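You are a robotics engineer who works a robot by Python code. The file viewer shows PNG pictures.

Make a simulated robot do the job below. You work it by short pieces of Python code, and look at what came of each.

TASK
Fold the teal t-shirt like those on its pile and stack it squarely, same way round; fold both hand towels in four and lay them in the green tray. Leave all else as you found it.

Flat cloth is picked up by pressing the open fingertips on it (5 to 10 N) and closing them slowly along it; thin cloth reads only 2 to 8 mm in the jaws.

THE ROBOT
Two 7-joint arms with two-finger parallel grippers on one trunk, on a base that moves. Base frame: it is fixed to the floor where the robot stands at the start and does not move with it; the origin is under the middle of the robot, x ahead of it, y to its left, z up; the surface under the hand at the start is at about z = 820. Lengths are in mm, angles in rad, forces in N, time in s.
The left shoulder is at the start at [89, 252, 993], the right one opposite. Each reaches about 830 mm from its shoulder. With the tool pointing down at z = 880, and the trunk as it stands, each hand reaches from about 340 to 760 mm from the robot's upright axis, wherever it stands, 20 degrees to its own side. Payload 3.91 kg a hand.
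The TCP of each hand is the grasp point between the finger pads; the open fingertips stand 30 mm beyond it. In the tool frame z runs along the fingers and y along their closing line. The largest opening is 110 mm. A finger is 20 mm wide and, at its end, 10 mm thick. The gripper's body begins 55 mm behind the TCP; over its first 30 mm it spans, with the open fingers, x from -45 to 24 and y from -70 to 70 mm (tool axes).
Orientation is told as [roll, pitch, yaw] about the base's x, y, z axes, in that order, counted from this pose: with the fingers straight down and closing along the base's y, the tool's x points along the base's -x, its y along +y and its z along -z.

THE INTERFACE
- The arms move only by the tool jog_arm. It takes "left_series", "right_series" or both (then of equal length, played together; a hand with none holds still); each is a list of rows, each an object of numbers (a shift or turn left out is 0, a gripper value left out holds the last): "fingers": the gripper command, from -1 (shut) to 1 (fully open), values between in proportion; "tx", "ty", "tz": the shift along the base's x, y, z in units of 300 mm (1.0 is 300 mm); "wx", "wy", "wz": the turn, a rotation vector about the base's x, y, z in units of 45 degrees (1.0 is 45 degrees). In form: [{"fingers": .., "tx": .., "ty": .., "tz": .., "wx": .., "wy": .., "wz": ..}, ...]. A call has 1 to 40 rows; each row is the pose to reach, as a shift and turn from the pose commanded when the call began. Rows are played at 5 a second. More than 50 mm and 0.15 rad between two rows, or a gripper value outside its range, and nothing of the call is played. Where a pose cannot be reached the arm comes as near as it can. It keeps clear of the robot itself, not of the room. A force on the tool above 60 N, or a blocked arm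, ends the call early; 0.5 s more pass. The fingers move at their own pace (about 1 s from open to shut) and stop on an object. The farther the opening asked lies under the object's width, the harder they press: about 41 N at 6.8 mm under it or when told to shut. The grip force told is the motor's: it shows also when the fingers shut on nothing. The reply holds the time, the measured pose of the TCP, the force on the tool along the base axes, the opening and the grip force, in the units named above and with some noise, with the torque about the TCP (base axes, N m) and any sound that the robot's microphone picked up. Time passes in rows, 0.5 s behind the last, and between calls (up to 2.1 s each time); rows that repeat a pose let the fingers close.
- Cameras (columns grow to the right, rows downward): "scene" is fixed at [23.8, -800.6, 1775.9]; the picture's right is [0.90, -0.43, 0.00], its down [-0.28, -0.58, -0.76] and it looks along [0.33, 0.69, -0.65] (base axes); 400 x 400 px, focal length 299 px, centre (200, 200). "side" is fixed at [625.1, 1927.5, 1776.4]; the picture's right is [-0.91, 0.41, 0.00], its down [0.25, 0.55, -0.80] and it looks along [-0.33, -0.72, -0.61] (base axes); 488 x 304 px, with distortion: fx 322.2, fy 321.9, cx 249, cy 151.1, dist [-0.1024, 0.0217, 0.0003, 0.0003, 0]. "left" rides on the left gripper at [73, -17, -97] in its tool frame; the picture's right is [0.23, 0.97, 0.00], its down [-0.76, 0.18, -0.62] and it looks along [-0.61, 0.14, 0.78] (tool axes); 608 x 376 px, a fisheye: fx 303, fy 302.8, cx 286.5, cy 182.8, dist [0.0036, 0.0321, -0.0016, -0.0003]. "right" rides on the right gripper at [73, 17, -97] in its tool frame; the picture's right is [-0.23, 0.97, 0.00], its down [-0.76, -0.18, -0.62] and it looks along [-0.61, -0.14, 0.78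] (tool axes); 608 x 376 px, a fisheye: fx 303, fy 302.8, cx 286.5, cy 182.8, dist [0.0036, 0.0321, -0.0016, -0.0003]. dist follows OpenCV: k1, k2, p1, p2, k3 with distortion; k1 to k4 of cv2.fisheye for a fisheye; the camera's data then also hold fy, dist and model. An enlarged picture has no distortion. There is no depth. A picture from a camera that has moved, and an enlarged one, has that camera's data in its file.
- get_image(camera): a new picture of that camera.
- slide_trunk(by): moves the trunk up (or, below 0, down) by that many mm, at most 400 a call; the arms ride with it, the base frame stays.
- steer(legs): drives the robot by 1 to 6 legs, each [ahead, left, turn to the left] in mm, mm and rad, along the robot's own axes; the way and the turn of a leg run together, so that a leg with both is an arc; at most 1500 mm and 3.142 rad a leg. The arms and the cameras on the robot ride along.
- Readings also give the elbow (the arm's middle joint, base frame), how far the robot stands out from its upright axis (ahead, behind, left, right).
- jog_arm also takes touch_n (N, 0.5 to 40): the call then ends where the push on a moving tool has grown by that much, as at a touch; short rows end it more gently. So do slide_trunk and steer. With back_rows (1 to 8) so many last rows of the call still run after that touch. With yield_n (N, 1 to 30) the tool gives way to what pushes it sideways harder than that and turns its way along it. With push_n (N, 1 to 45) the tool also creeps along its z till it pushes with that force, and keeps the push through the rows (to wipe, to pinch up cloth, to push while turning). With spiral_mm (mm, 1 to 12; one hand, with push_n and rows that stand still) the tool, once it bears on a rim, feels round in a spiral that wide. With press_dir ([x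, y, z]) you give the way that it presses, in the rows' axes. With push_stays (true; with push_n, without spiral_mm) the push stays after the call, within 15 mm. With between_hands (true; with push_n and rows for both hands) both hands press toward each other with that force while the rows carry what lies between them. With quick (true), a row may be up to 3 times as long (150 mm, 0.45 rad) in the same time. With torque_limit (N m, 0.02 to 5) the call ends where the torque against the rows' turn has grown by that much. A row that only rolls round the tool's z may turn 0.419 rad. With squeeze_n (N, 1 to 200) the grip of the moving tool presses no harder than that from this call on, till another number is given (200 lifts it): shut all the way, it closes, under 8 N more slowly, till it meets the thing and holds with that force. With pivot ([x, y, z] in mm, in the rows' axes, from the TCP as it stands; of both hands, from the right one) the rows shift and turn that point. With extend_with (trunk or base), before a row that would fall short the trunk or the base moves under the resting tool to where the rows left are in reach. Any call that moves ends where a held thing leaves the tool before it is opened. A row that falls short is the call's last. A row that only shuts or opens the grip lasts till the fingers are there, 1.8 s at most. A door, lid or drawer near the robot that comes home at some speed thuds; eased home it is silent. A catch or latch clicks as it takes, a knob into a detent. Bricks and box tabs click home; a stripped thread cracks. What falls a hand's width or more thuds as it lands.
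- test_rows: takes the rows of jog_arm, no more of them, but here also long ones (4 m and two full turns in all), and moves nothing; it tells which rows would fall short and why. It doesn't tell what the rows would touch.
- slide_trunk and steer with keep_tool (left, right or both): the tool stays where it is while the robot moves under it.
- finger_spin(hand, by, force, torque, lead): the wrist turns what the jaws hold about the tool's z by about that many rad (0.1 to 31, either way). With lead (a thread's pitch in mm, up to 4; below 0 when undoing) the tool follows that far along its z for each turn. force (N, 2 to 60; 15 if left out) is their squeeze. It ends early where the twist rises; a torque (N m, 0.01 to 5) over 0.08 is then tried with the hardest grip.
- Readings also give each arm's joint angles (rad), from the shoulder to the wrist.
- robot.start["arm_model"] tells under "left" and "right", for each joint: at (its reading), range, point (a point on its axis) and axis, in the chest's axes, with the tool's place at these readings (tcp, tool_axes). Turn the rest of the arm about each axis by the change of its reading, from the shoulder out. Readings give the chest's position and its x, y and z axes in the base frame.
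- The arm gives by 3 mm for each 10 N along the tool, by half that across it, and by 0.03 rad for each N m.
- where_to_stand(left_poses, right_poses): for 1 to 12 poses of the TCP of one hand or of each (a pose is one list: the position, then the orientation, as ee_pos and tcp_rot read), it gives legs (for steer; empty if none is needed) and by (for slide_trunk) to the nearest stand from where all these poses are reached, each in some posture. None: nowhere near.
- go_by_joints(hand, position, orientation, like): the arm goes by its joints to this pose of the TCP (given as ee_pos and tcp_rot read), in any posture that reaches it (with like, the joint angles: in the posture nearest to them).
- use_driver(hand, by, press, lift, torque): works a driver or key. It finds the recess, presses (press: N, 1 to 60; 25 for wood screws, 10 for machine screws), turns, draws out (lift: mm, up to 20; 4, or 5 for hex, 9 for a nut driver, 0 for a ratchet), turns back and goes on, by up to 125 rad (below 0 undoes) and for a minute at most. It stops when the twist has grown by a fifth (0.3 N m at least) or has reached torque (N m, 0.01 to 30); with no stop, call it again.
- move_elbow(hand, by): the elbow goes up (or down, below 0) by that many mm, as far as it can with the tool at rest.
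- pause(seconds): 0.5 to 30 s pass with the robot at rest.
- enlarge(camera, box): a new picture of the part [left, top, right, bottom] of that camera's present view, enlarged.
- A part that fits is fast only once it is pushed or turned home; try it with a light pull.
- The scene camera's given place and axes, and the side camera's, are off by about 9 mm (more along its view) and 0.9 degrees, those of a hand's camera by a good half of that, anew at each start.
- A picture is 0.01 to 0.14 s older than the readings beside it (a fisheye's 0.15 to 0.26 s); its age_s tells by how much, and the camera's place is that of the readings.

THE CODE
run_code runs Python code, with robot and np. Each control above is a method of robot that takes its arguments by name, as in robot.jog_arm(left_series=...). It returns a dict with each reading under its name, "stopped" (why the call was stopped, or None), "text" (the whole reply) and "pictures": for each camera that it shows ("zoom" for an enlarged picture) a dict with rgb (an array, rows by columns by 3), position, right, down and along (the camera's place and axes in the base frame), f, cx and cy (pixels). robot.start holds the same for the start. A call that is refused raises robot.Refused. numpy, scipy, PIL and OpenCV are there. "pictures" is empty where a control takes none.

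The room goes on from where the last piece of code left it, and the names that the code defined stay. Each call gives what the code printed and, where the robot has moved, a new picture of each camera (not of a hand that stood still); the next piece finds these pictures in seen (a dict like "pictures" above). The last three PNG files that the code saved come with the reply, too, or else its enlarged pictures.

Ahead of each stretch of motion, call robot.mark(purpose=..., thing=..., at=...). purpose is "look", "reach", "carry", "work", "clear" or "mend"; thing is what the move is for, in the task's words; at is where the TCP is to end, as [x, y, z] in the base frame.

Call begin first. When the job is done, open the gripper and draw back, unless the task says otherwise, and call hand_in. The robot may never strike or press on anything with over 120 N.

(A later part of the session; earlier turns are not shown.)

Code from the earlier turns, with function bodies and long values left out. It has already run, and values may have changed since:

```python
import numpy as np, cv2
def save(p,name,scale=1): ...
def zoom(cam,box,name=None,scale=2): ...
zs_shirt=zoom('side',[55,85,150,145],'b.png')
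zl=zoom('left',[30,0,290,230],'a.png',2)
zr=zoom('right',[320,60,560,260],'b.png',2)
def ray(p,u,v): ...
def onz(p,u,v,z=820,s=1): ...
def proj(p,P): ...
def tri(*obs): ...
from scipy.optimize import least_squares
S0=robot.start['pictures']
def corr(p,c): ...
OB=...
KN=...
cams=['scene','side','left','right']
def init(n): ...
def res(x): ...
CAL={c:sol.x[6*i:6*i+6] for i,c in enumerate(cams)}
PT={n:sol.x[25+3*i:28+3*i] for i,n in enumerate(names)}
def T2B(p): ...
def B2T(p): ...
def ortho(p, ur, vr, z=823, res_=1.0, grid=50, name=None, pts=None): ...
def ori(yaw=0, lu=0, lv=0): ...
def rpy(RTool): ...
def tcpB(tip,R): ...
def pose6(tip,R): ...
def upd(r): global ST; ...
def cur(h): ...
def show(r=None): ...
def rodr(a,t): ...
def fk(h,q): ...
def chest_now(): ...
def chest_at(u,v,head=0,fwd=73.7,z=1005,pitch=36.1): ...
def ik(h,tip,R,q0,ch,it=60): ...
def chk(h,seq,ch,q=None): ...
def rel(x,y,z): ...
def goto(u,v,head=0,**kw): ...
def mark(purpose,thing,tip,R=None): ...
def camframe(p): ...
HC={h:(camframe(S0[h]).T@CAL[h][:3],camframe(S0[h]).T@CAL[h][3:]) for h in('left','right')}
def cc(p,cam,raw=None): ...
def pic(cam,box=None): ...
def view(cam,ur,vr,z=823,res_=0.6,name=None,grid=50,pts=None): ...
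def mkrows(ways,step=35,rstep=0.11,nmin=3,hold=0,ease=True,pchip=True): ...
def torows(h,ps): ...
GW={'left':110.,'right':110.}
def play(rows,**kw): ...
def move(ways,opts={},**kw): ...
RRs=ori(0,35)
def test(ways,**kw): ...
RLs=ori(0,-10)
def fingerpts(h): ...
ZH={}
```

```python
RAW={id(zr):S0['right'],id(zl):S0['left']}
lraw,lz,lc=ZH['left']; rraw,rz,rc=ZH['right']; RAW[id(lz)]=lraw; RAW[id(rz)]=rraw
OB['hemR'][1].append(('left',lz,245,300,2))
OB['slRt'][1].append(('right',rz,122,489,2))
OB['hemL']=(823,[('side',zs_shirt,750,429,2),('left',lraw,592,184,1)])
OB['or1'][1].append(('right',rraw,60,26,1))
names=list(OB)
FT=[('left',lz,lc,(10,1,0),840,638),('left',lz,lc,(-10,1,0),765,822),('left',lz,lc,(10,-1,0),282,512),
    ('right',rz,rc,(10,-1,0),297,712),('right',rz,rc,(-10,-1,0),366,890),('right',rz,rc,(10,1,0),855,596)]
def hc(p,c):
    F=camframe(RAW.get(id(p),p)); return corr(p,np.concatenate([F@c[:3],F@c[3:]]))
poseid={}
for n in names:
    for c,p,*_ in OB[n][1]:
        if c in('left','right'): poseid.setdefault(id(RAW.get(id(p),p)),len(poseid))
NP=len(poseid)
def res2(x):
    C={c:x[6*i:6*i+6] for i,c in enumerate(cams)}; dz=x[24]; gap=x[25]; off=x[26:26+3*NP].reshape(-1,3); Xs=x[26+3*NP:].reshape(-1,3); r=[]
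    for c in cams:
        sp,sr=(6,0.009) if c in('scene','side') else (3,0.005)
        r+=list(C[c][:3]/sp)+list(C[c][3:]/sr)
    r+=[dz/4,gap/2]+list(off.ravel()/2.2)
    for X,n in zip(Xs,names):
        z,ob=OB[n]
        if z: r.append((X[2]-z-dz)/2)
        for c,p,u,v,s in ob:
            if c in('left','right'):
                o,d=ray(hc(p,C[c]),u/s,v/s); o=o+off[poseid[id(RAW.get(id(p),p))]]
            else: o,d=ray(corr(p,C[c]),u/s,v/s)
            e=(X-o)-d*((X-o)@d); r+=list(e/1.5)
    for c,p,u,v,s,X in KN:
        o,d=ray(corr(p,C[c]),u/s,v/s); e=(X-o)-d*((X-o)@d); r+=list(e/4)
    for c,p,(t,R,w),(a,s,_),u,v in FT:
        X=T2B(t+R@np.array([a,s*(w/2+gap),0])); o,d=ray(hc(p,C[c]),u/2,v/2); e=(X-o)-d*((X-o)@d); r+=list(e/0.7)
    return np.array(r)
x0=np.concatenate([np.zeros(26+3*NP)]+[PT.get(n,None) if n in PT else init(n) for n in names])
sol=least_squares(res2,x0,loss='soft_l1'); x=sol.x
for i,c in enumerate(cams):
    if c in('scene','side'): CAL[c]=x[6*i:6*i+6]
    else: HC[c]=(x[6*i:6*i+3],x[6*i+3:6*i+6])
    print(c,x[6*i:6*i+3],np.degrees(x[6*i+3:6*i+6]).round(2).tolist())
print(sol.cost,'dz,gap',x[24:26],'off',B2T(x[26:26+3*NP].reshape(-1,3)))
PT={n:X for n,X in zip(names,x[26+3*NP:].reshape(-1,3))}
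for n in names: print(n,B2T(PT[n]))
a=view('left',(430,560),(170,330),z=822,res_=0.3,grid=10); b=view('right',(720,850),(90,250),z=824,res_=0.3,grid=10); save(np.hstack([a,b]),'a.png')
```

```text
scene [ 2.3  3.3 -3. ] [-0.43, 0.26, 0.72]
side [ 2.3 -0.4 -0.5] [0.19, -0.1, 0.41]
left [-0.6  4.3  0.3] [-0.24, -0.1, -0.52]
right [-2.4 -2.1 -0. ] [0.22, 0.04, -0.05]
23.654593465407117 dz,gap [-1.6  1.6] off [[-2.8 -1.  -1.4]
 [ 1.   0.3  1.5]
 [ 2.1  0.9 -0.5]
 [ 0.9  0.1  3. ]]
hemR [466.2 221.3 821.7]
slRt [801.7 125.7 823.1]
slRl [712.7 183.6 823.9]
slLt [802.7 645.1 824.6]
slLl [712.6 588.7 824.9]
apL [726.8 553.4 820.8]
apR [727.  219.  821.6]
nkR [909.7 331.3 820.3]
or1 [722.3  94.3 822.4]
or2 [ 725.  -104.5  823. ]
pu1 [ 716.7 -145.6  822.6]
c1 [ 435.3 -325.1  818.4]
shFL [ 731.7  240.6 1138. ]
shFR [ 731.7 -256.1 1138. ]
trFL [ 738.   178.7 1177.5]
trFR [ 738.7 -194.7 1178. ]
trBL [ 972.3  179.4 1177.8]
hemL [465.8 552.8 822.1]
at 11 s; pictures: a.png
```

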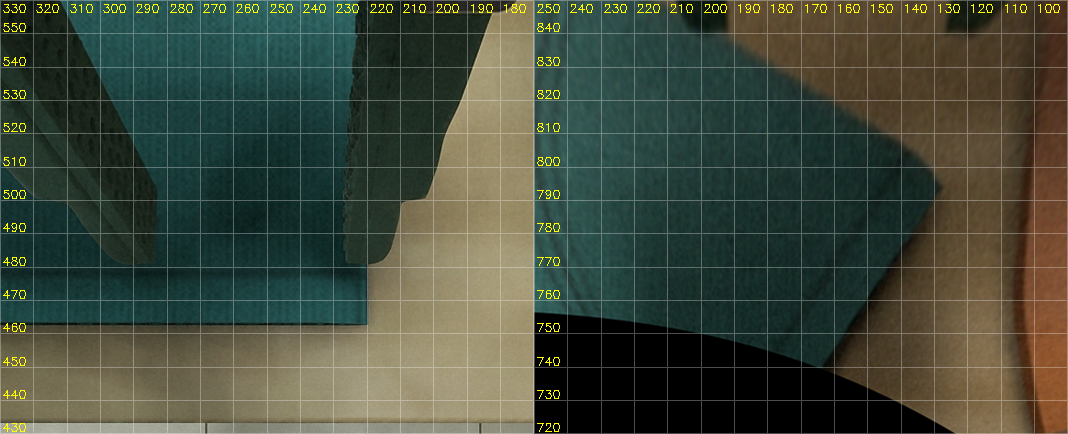

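```python
r=move({'left':[((479,250,828),RLs,44)],'right':[((801,165,832),RRs,44)]},step=15)
def still(hs,n,w=None): return {h+'_series':[dict(fingers=float((GW[h] if w is None else w)/55-1))]*n for h in hs}
r=play(still(('left','right'),5),push_n=7,press_dir=[0,0,-1])
```

```text
left tip [479.1 249.8 828.1] z [-0.17, 0.0, -0.99] w 45.3 gf 0.1 F [0.1 0.  0. ] elb [ 558.  555. 1057.] q [2.4, -0.18, -1.58, 1.62, -1.21, 1.48, -1.36]
right tip [800.9 164.6 831.8] z [0.58, -0.0, -0.82] w 45.3 gf 0.0 F [ 1.1 -0.6  0.6] elb [490. -82. 994.] q [2.2, 0.82, -1.51, 1.85, 1.04, -1.32, 1.09]
t 12.0 base [154.6 396.1] 0.0 chest [ 226.1  393.7 1004.5]
>> left joints allow a turn about the tool's z of: [1.571, 0.0]
>> right joints allow a turn about the tool's z of: [2.967, -4.189]
left tip [479.4 250.  822.3] z [-0.17, 0.0, -0.99] w 42.5 gf 0.2 F [ 0.8 -0.5  7.1] elb [ 559.  556. 1053.] q [2.39, -0.18, -1.59, 1.62, -1.22, 1.47, -1.36]
right tip [800.7 165.6 824.2] z [0.59, 0.0, -0.81] w 43.4 gf 0.0 F [ 1.1 -1.   8.4] elb [489. -84. 989.] q [2.18, 0.83, -1.51, 1.86, 1.02, -1.3, 1.1]
t 13.7 base [154.7 396. ] 0.0 chest [ 225.5  393.7 1004.8]
>> left joints allow a turn about the tool's z of: [1.571, -0.175]
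>> right joints allow a turn about the tool's z of: [2.967, -4.363]
at 14 s; pictures: scene, right, left, side
```

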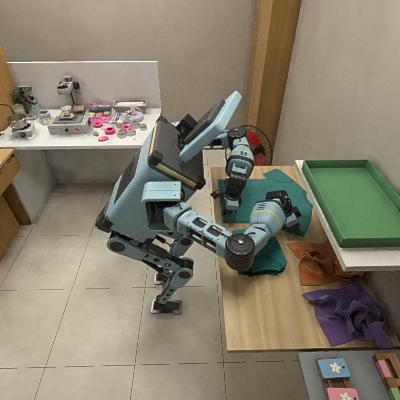

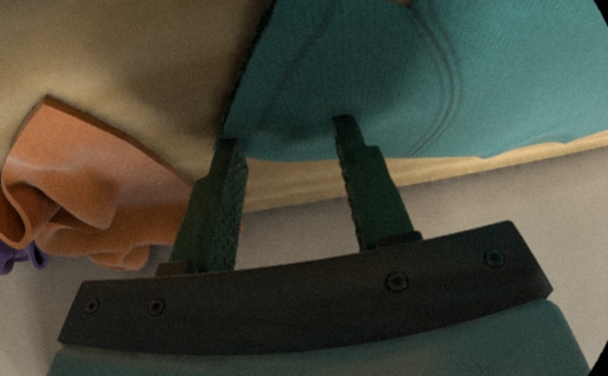

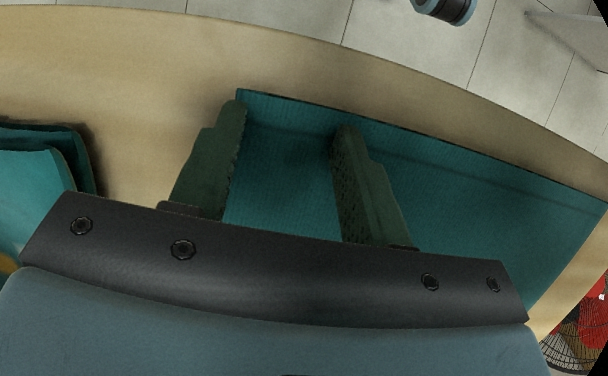

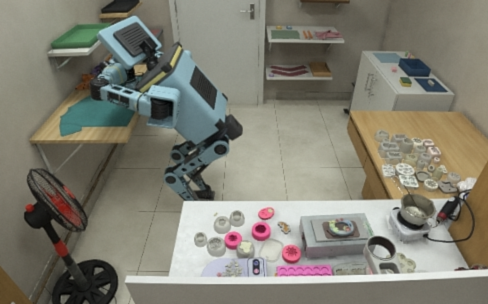

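```python
def pinch(dirs,n=7,push=7,wend=5,pre=0,extra=2,opts={}):
    rows={}
    for h,d in dirs.items():
        w0=GW[h]; d=T2B(d); L=[]
        for i in range(pre): L.append(dict(fingers=float(w0/55-1)))
        for i in range(1,n+extra+1):
            w=w0*(1-min(i,n)/n); sh=d*(w0-max(w,wend))/2/300
            L.append(dict(fingers=float(w/55-1),tx=float(sh[0]),ty=float(sh[1]),tz=float(sh[2])))
        rows[h+'_series']=L
    return play(rows,push_n=push,press_dir=[0,0,-1],**opts)
mark('work','teal t-shirt (pinch the right side)',(801,184,824),RRs)
r=pinch({'left':(0,1,0),'right':(0,1,0)})
save(pic('left',[190,40,390,220]),'a.png',1.5); save(pic('right',[190,40,390,220]),'b.png',1.5); save(pic('side',[55,85,150,145]),'c.png',2)
```

```text
left tip [479.8 268.1 822.4] z [-0.17, -0.01, -0.99] w 3.4 gf 41.2 F [-0.1 -2.3  9.7] elb [ 564.  575. 1054.] q [2.39, -0.12, -1.59, 1.7, -1.23, 1.46, -1.34]
right tip [800.2 184.1 824.2] z [0.58, 0.01, -0.82] w 2.8 gf 41.2 F [ 1.2 -1.9  6.2] elb [499. -72. 988.] q [2.18, 0.78, -1.51, 1.85, 1.02, -1.32, 1.13]
t 16.2 base [154.7 396. ] 0.0 chest [ 225.5  393.4 1004.8]
>> left joints allow a turn about the tool's z of: [1.745, -2.967]
>> right joints allow a turn about the tool's z of: [2.967, -4.363]
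at 16 s; pictures: scene, right, left, side, a.png, b.png, c.png
```

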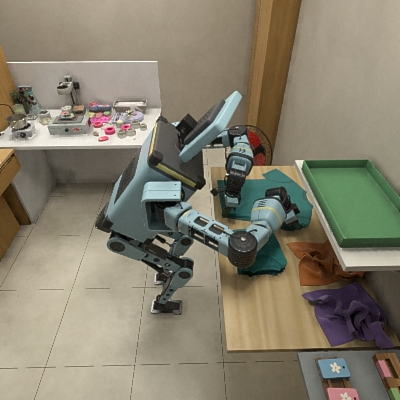

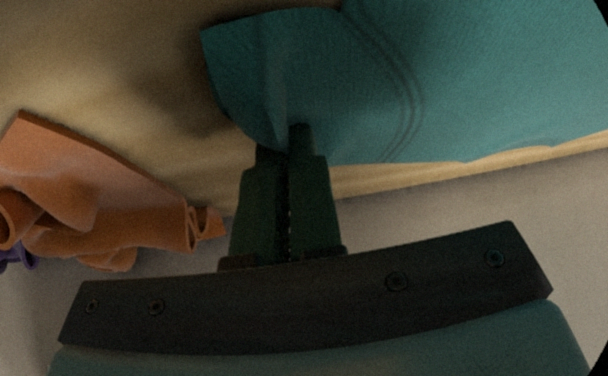

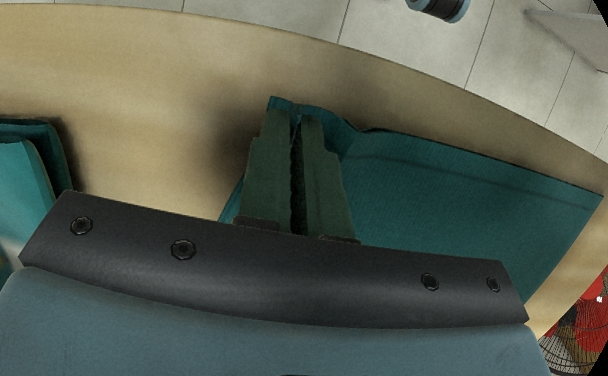

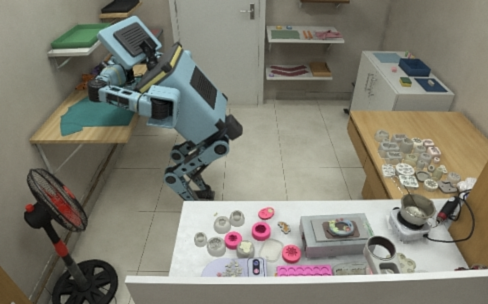

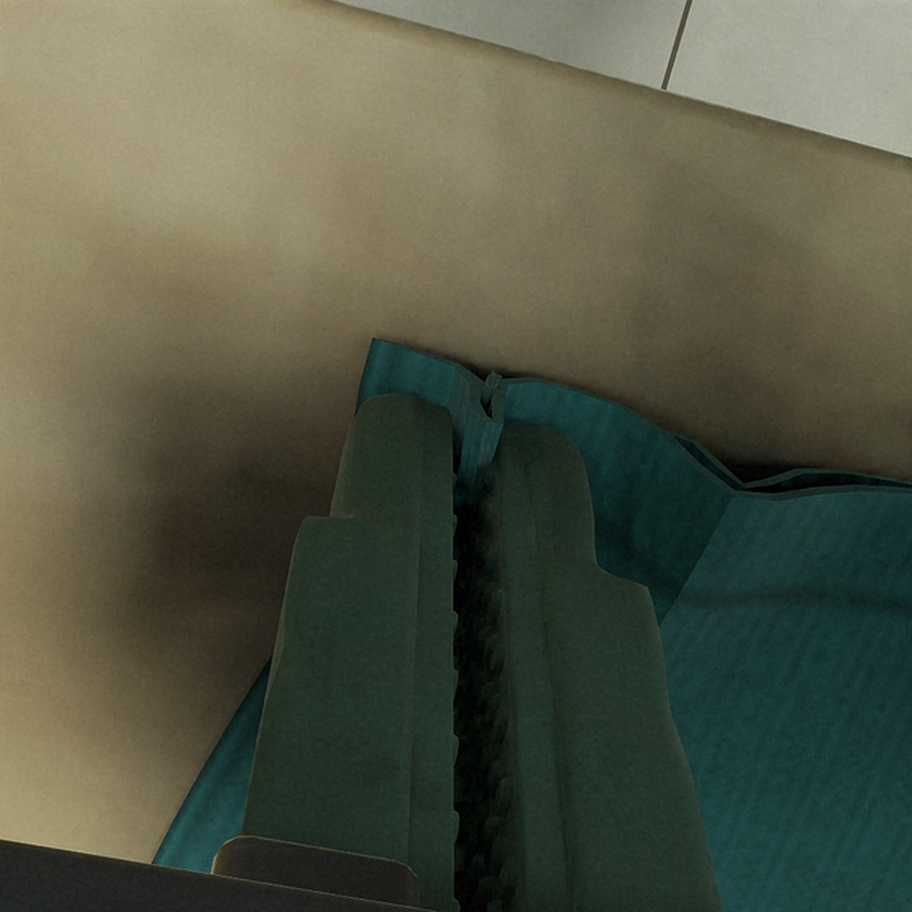

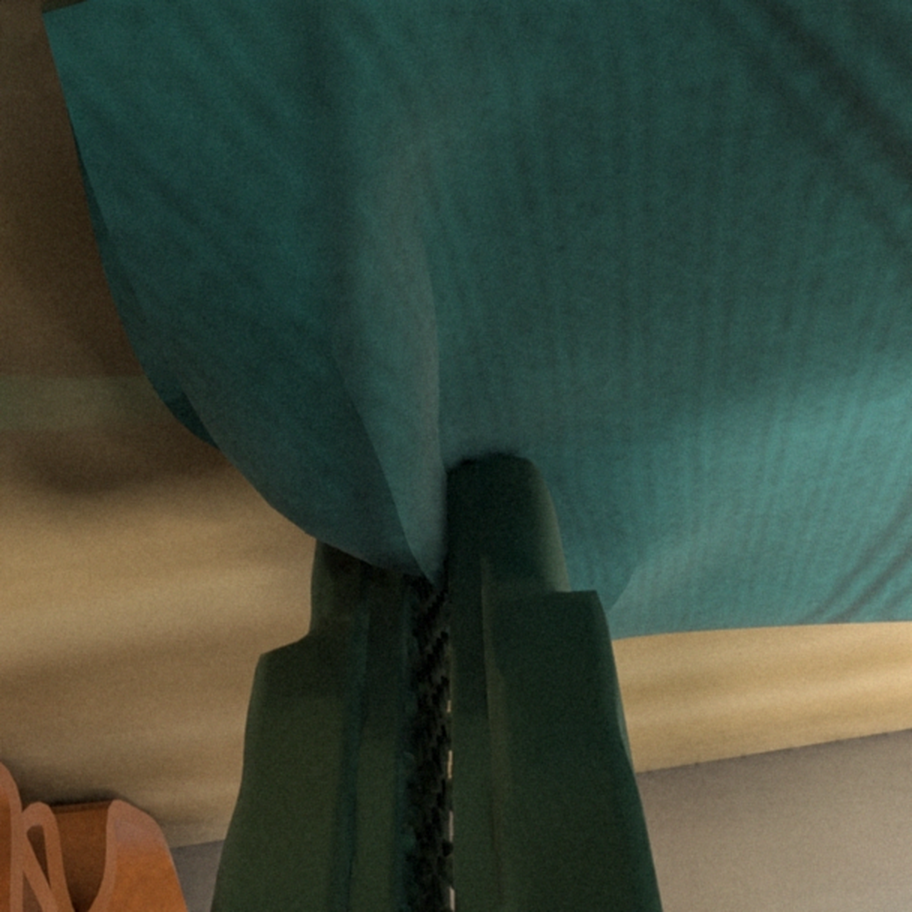

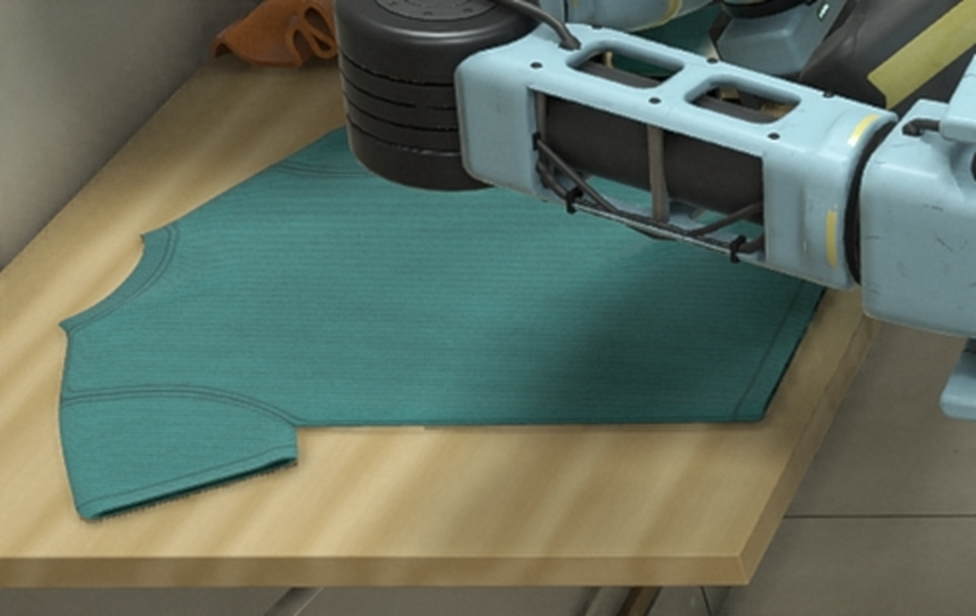

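```python
view('side',(430,950),(200,680),z=822,res_=0.5,grid=20,name='a.png')
view('left',(430,560),(170,570),z=821,res_=0.4,grid=10,name='b.png')
view('right',(700,950),(90,480),z=821,res_=0.4,grid=20,name='c.png')
```

```text
at 16 s; pictures: a.png, b.png, c.png
```

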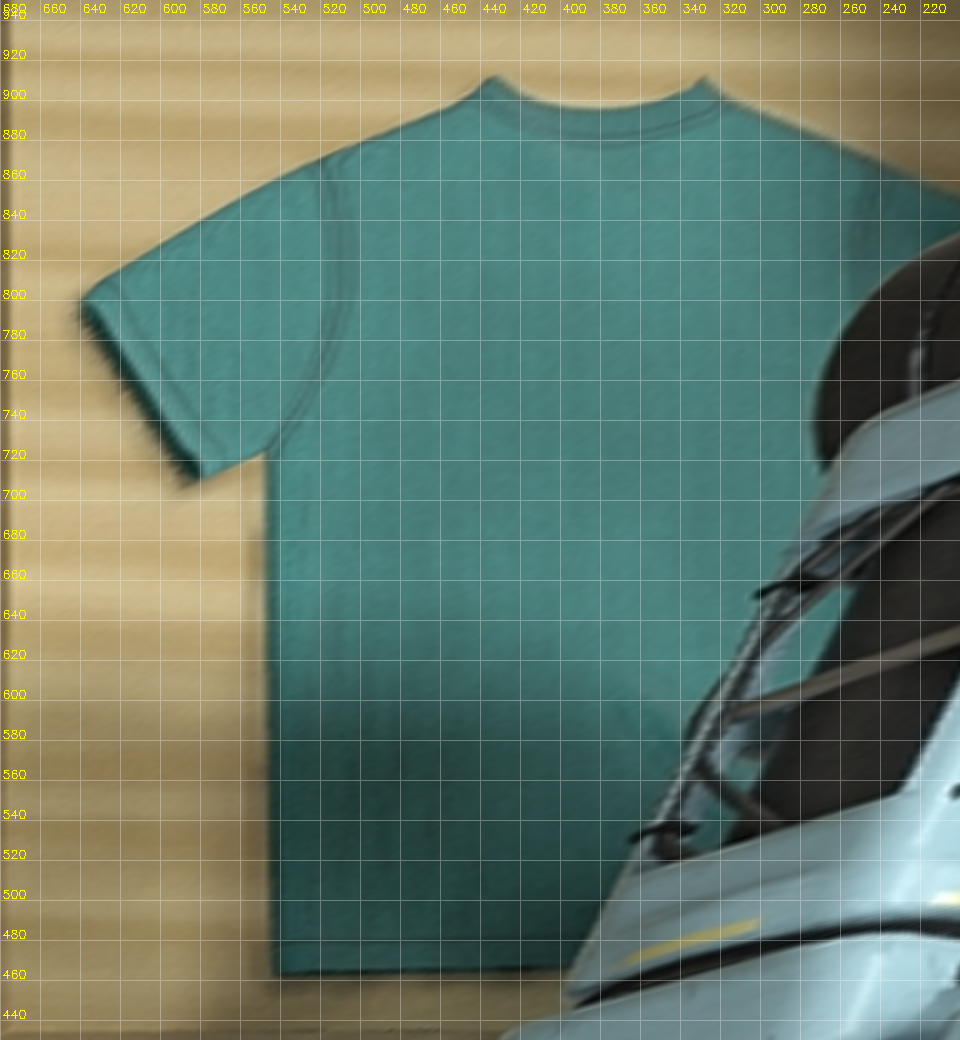

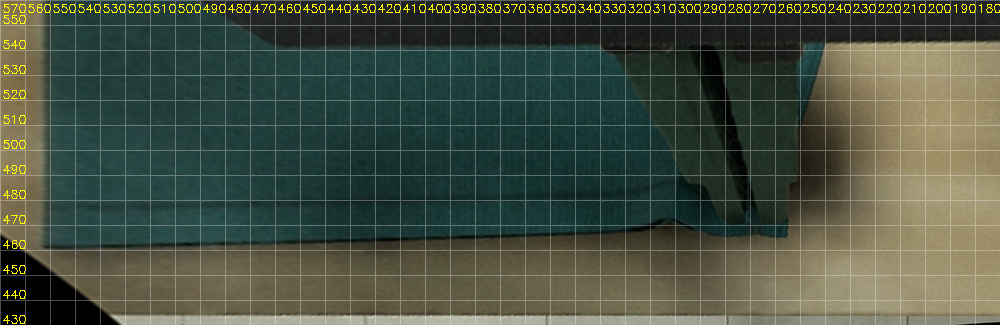

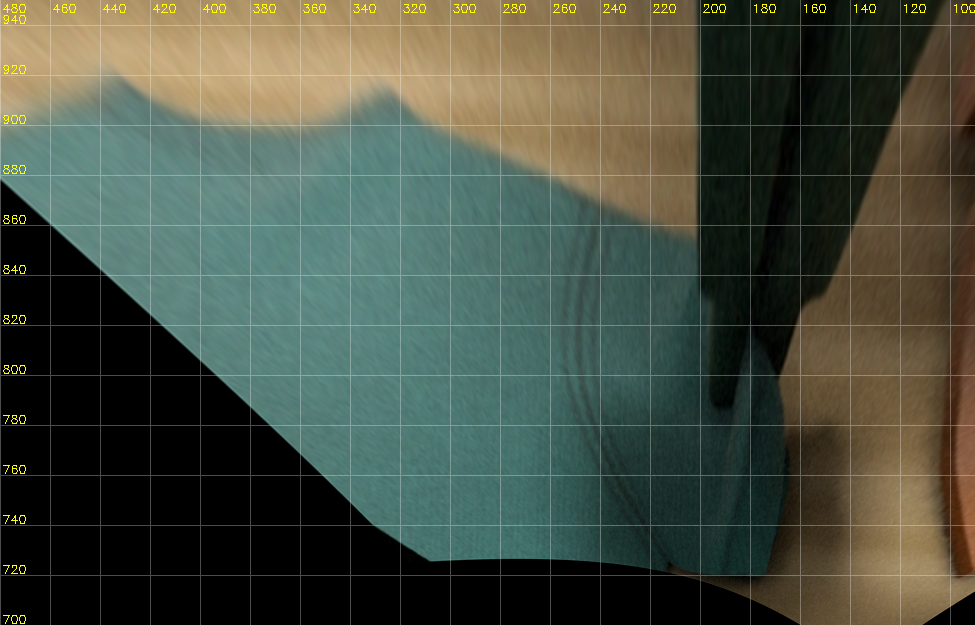

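```python
mark('work','teal t-shirt (fold the right side in)',(798,394,840),ori(0,30,-20))
W={'left':[((480,272,838),ori(0,-10,-3),0),((480,286,850),ori(0,-10,-10),0),((480,302,846),ori(0,-10,-18),0),((480,311,836),ori(0,-10,-22),0)],
   'right':[((800,216,872),ori(0,35,-2),0),((799,289,908),ori(0,34,-8),0),((798,360,882),ori(0,32,-15),0),((798,394,841),ori(0,30,-20),0)]}
t=test(W,step=22)
if 'every row' in t['text']:
    r=move(W,step=22)
    view('scene',(430,950),(100,680),z=825,res_=0.6,grid=20,name='a.png'); save(pic('left',[130,20,450,260]),'b.png',1.5); view('side',(430,950),(200,680),z=825,res_=0.6,grid=20,name='c.png')
```

```text
16 rows: every row is in reach
left tip [480.1 312.1 832.4] z [-0.18, -0.36, -0.91] w 3.1 gf 40.7 F [-0.2 -0.1  0.3] elb [ 572.  696. 1019.] q [2.27, 0.24, -1.51, 2.08, -1.39, 1.2, -1.35]
right tip [798.6 394.8 837.1] z [0.5, -0.3, -0.81] w 2.8 gf 41.8 F [ 0.9 -0.3  0.6] elb [ 573.  175. 1021.] q [2.29, -0.01, -1.62, 1.28, 1.06, -1.7, 1.16]
t 19.9 base [154.6 396.1] 0.0 chest [ 225.6  393.6 1005.8]
>> left joints allow a turn about the tool's z of: [1.571, -4.887]
>> right joints allow a turn about the tool's z of: [2.094, -4.189]
at 20 s; pictures: scene, right, left, side, a.png, b.png, c.png
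```

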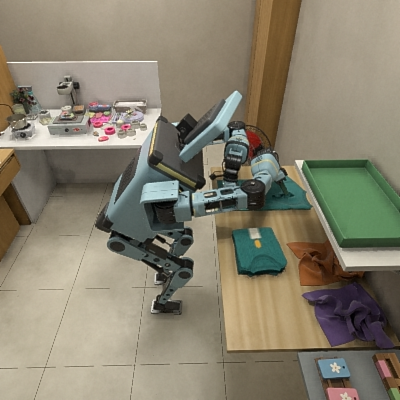

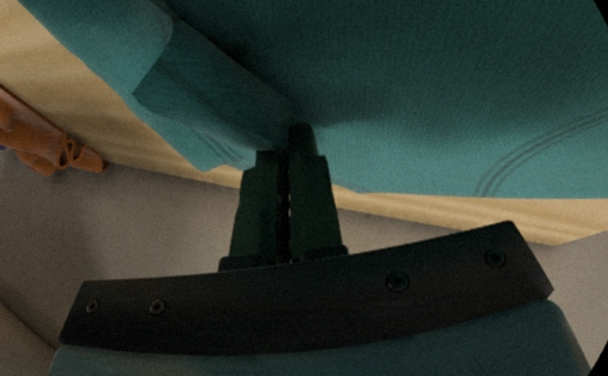

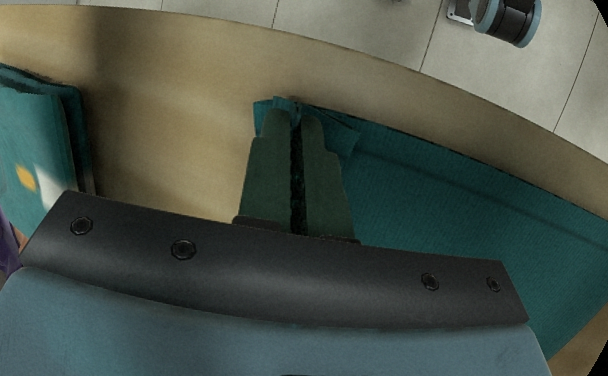

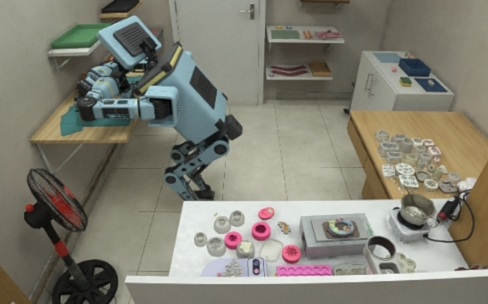

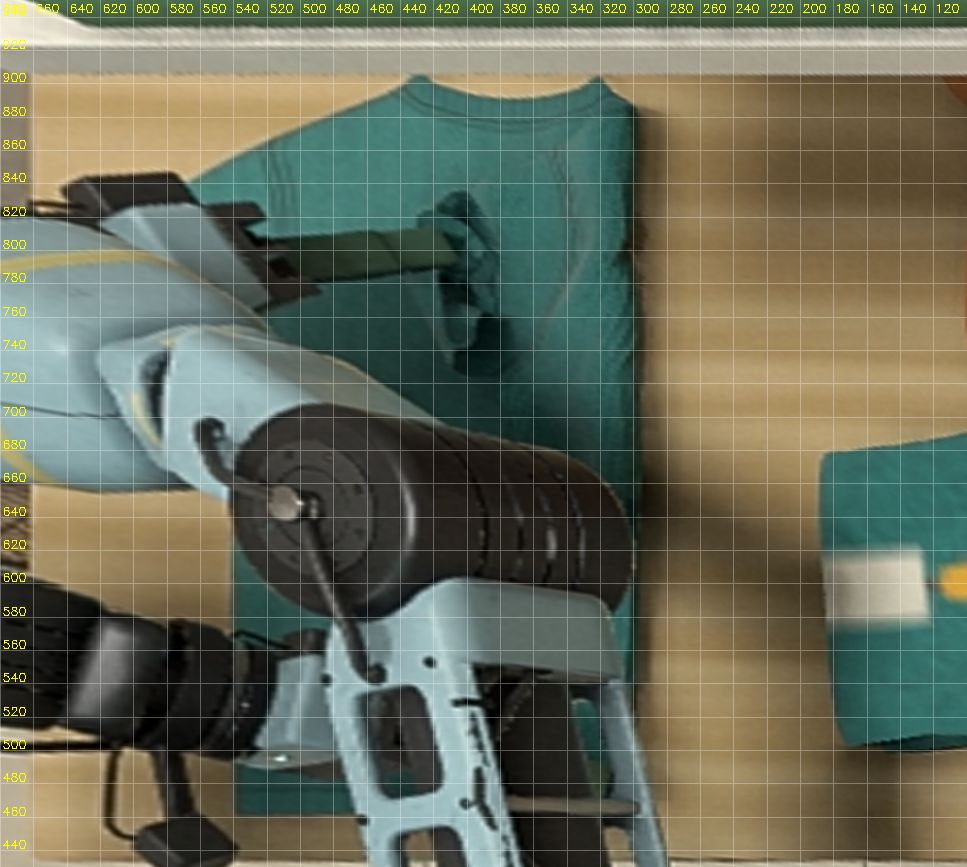

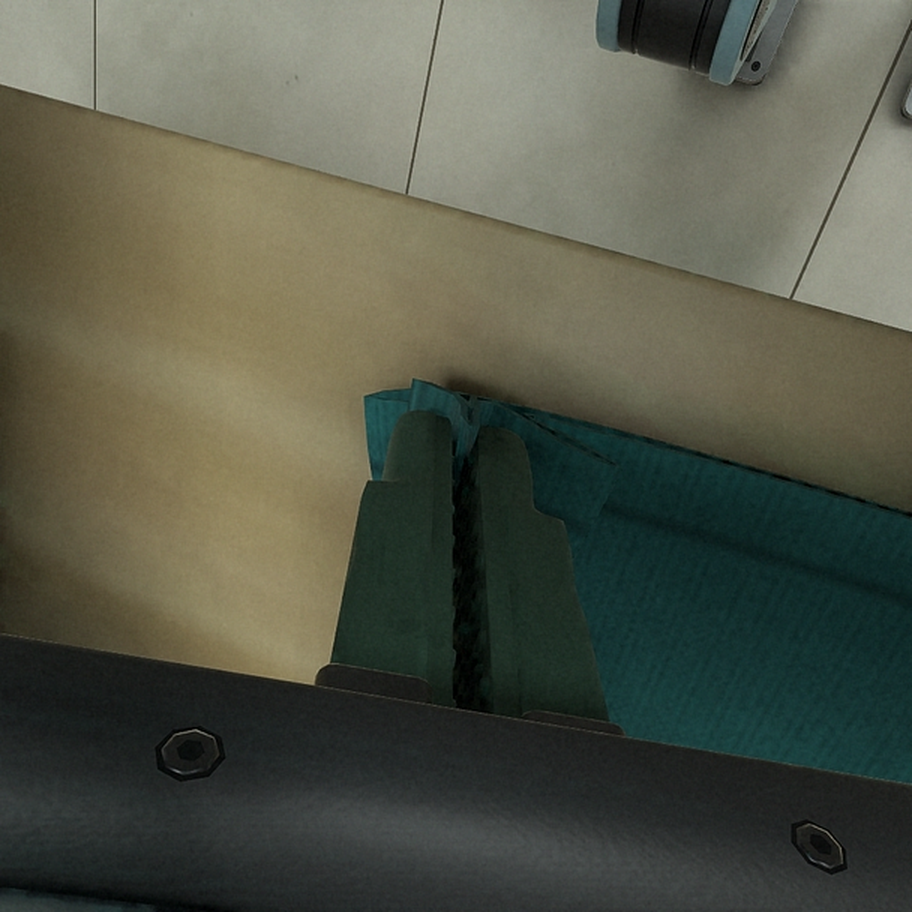

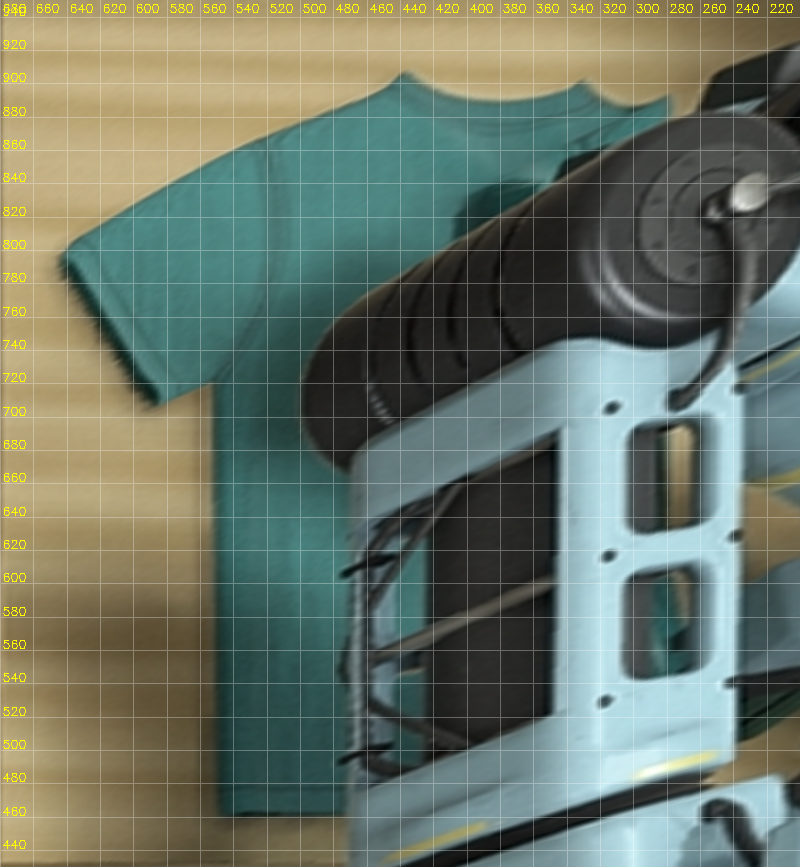

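```python
z=pic('left',[235,70,385,180]); z['rgb']=(255*(z['rgb']/255.)**0.6).astype(np.uint8); save(z,'a.png',2)
view('left',(430,560),(250,420),z=824,res_=0.2,grid=10,name='b.png')
z=pic('right',[60,0,400,220]); z['rgb']=(255*(z['rgb']/255.)**0.7).astype(np.uint8); save(z,'c.png',1.5)
```

```text
at 20 s; pictures: a.png, b.png, c.png
```

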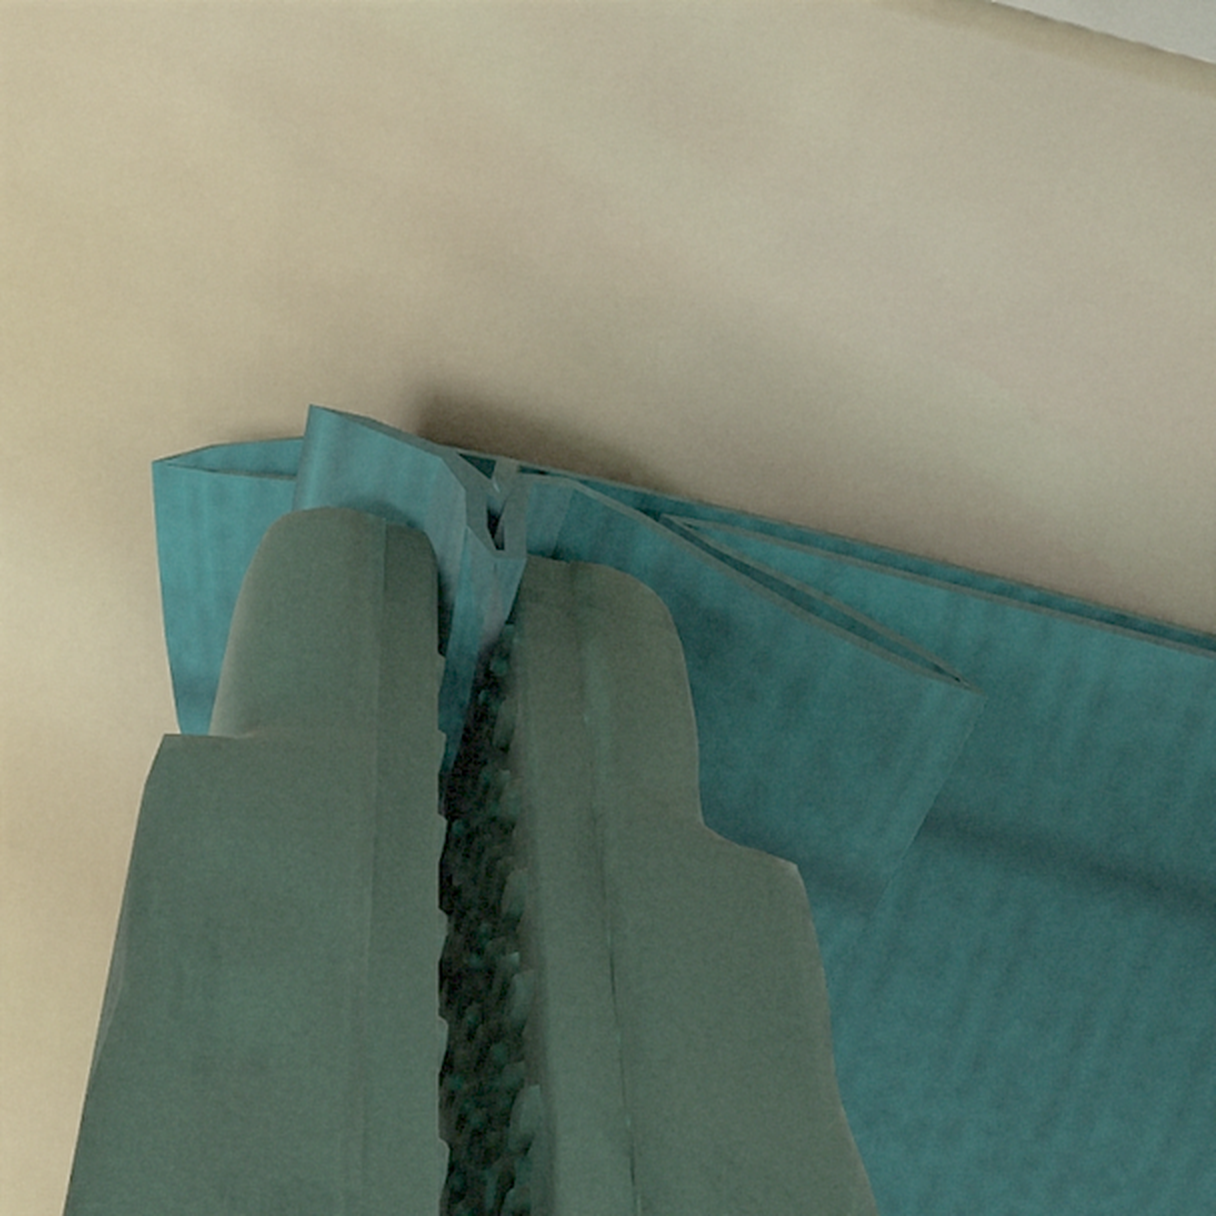

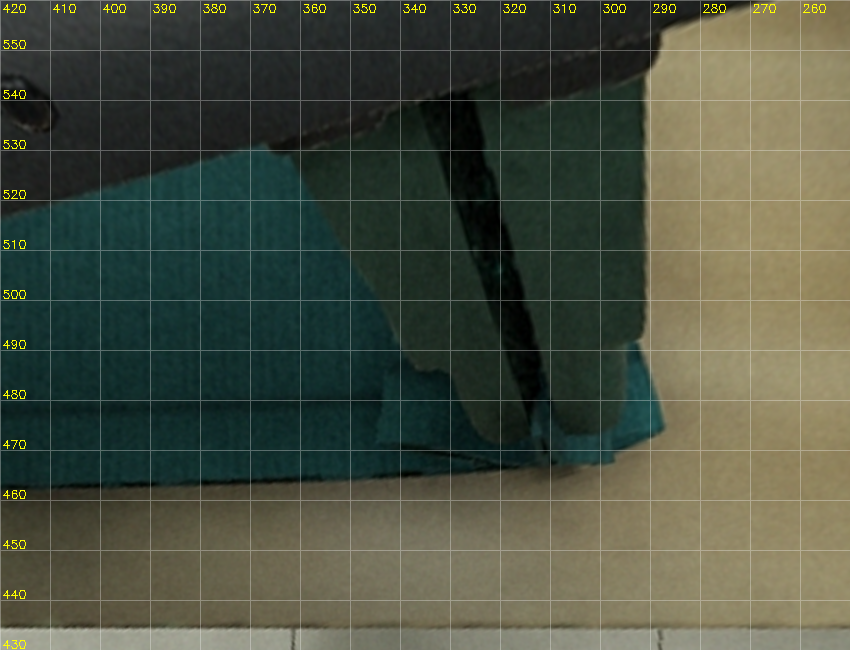

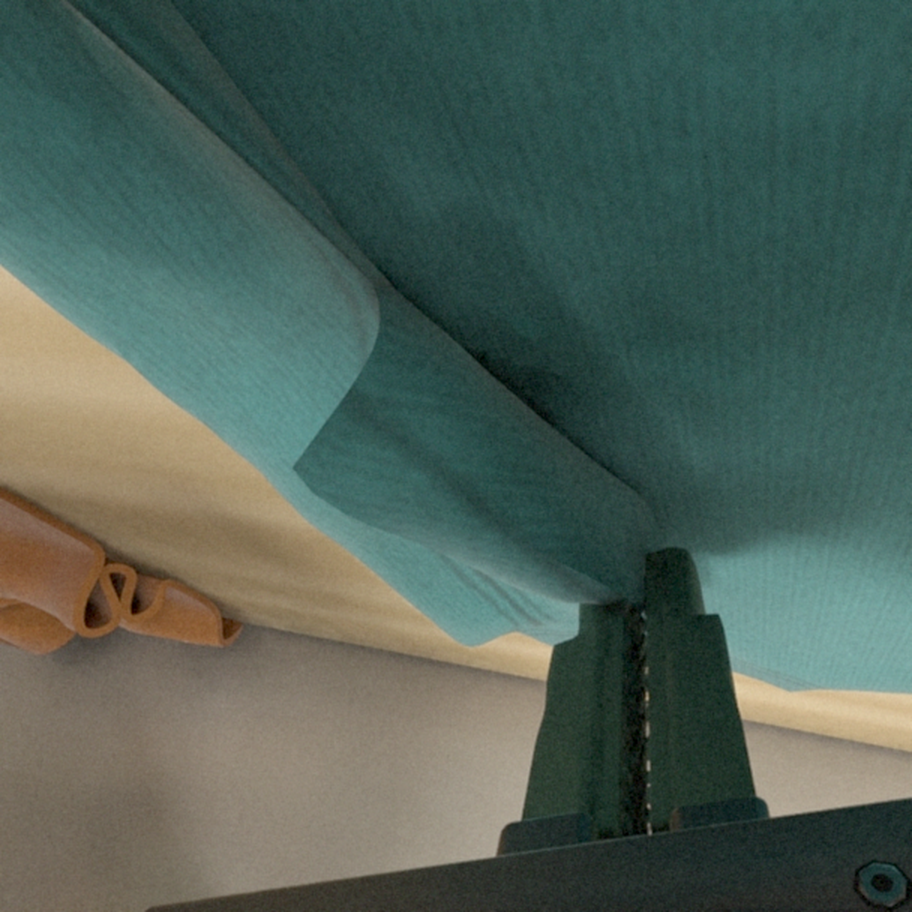

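```python
W={'left':[((480,326,839),ori(0,-10,-45),0)],'right':[((798,400,839),ori(0,28,-28),0)]}
t=test(W,step=22)
if 'every row' in t['text']:
    r=move(W,step=22)
    mark('clear','teal t-shirt',(480,390,860),ori(0,-10,-30))
    r=move({'left':[((480,326,843),ori(0,-10,-45),24)],'right':[((798,402,841),ori(0,28,-28),24)]},nmin=2,hold=1)
    def g(z,gm=0.65): z=dict(z); z['rgb']=(255*(z['rgb']/255.)**gm).astype(np.uint8); return z
    save(g(pic('left',[170,30,430,230])),'a.png',1.5); save(g(pic('right',[60,0,400,220])),'b.png',1.5); view('scene',(430,950),(200,600),z=828,res_=0.6,grid=20,name='c.png')
```

```text
6 rows: every row is in reach
left tip [479.7 326.  839.1] z [-0.18, -0.7, -0.69] w 3.1 gf 40.9 F [-0.2 -0.4  0.4] elb [544. 786. 959.] q [2.07, 0.52, -1.45, 2.28, -1.56, 0.88, -1.48]
right tip [798. 399. 839.] z [0.47, -0.41, -0.78] w 2.8 gf 41.2 F [ 1.1 -0.2  0. ] elb [ 567.  210. 1027.] q [2.31, -0.12, -1.69, 1.13, 1.1, -1.76, 1.08]
t 21.6 base [154.7 396. ] 0.0 chest [ 225.8  393.5 1005.3]
>> left joints allow a turn about the tool's z of: [1.396, -6.283]
>> right joints allow a turn about the tool's z of: [2.094, -3.665]
left tip [479.7 326.2 843. ] z [-0.18, -0.7, -0.69] w 24.2 gf 0.0 F [-1.1 -0.3  0.7] elb [544. 785. 961.] q [2.08, 0.52, -1.44, 2.28, -1.55, 0.89, -1.48]
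right tip [797.9 403.3 840.5] z [0.47, -0.42, -0.78] w 23.9 gf 0.1 F [ 1.1 -0.3 -0.3] elb [ 566.  215. 1027.] q [2.31, -0.13, -1.69, 1.12, 1.1, -1.76, 1.07]
t 22.3 base [154.7 396. ] 0.0 chest [ 225.7  393.6 1005.3]
>> left joints allow a turn about the tool's z of: [1.396, -6.109]
>> right joints allow a turn about the tool's z of: [2.094, -2.967]
at 22 s; pictures: scene, right, left, side, a.png, b.png, c.png
```

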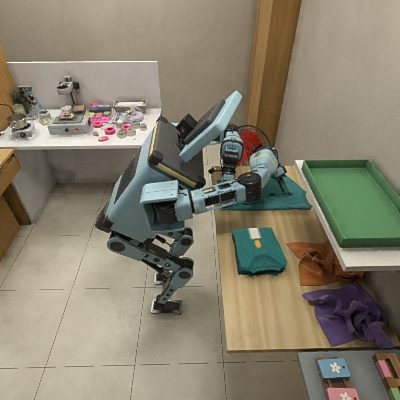

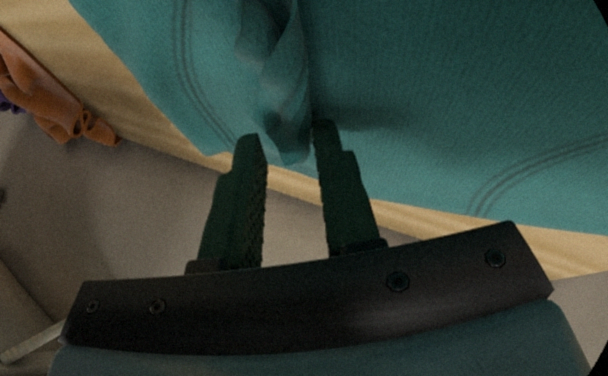

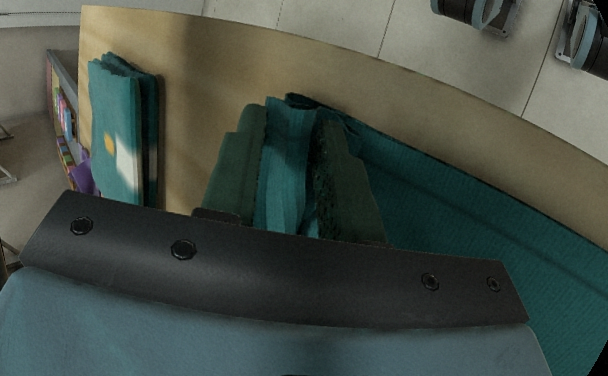

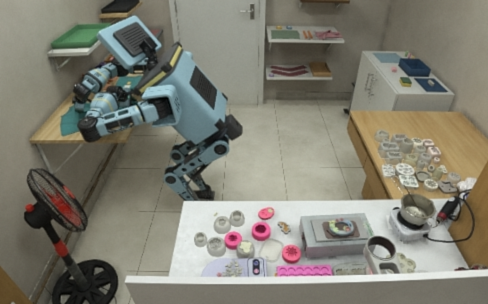

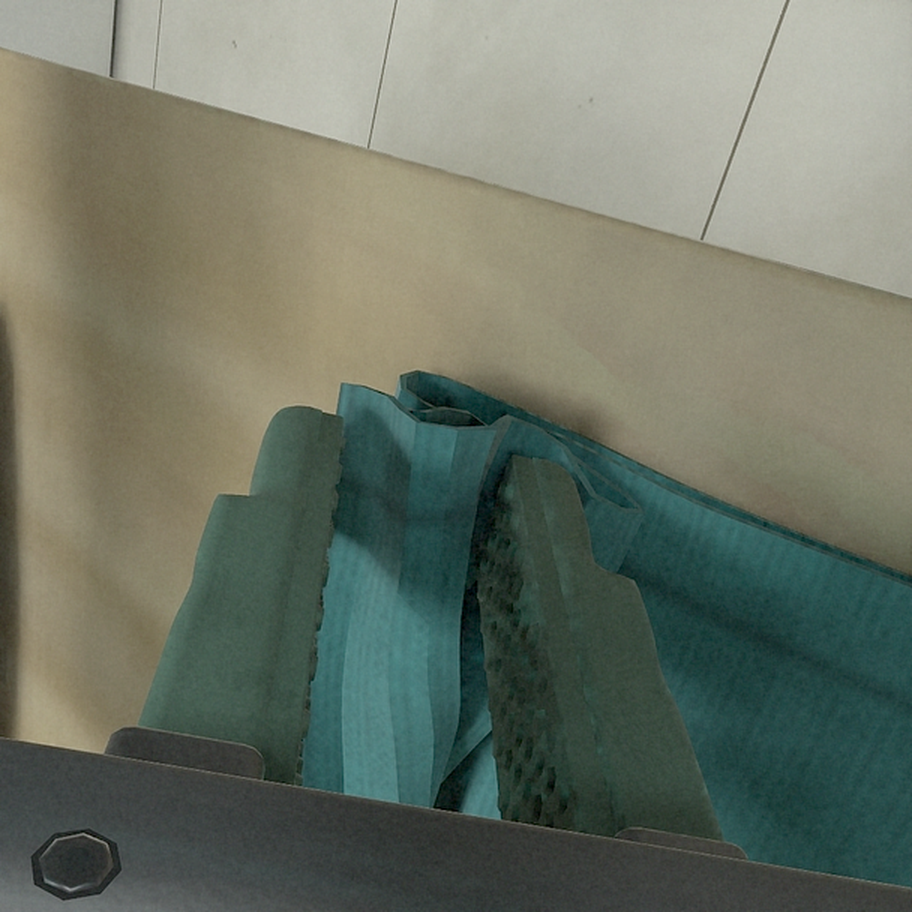

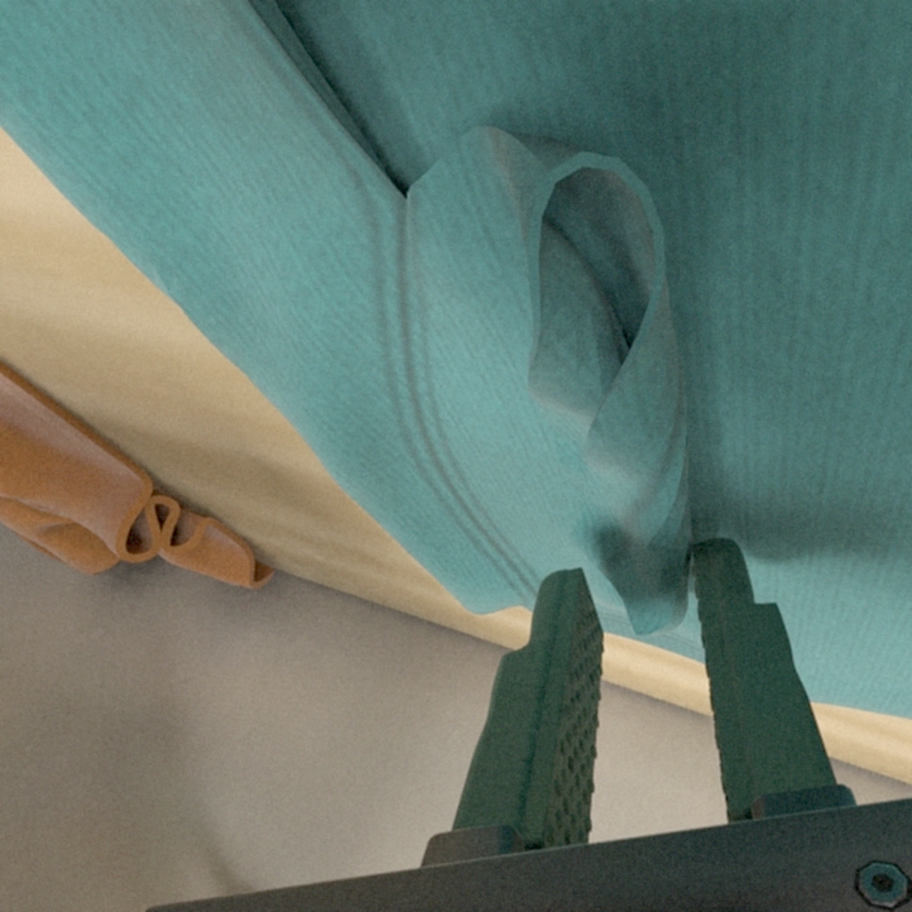

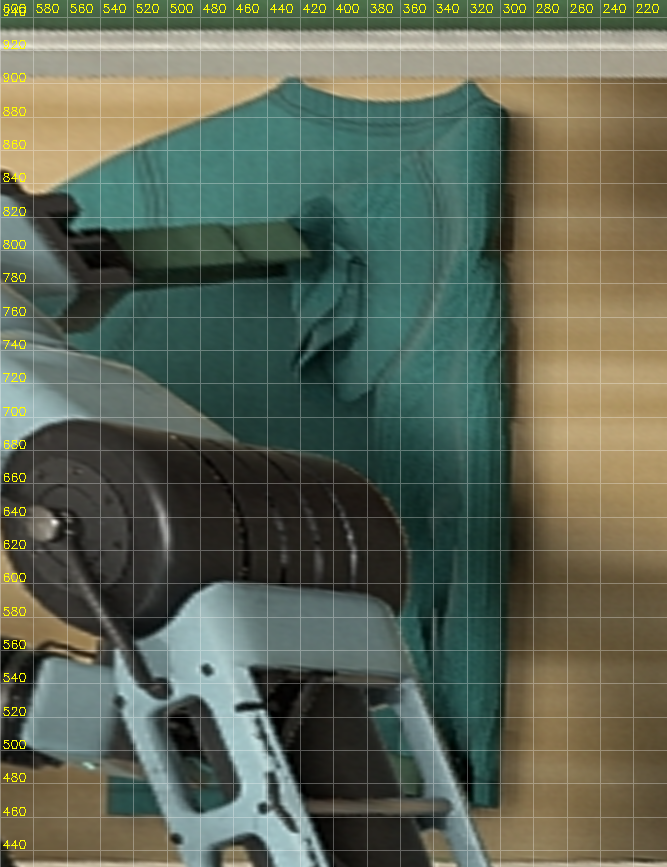

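```python
W={'left':[((480,348,837),ori(0,-10,-25),24),((480,392,833),ori(0,-10,-8),24),((482,425,850),ori(0,-10,-3),24),((500,470,905),ori(0,-5,0),28)],
   'right':[((798,424,836),ori(0,28,-15),24),((798,472,834),ori(0,28,-3),24),((792,490,852),ori(0,28,0),24),((750,470,915),ori(0,25,0),28)]}
t=test(W,step=20)
if 'every row' in t['text']:
    r=move(W,step=20)
    save(g(pic('left',[100,20,400,230])),'a.png',1.5); view('side',(430,950),(200,680),z=826,res_=0.6,grid=20,name='b.png'); view('scene',(430,950),(200,680),z=826,res_=0.6,grid=20,name='c.png')
```

```text
14 rows: every row is in reach
left tip [500.3 470.1 905.6] z [-0.08, 0.0, -1.0] w 27.3 gf 0.1 F [ 0.3 -0.2 -0.2] elb [ 531.  776. 1098.] q [2.54, 0.49, -1.46, 2.17, -1.09, 1.61, -1.44]
right tip [750.  470.  915.1] z [0.42, 0.0, -0.91] w 26.7 gf 0.0 F [ 0.8  0.  -0.1] elb [ 570.  181. 1044.] q [2.34, -0.03, -1.37, 1.32, 1.22, -1.69, 1.31]
t 25.7 base [154.6 396.1] 0.0 chest [ 226.   393.6 1004.9]
>> left joints allow a turn about the tool's z of: [1.745, -4.538]
>> right joints allow a turn about the tool's z of: [1.92, -4.363]
at 26 s; pictures: scene, right, left, side, a.png, b.png, c.png
```

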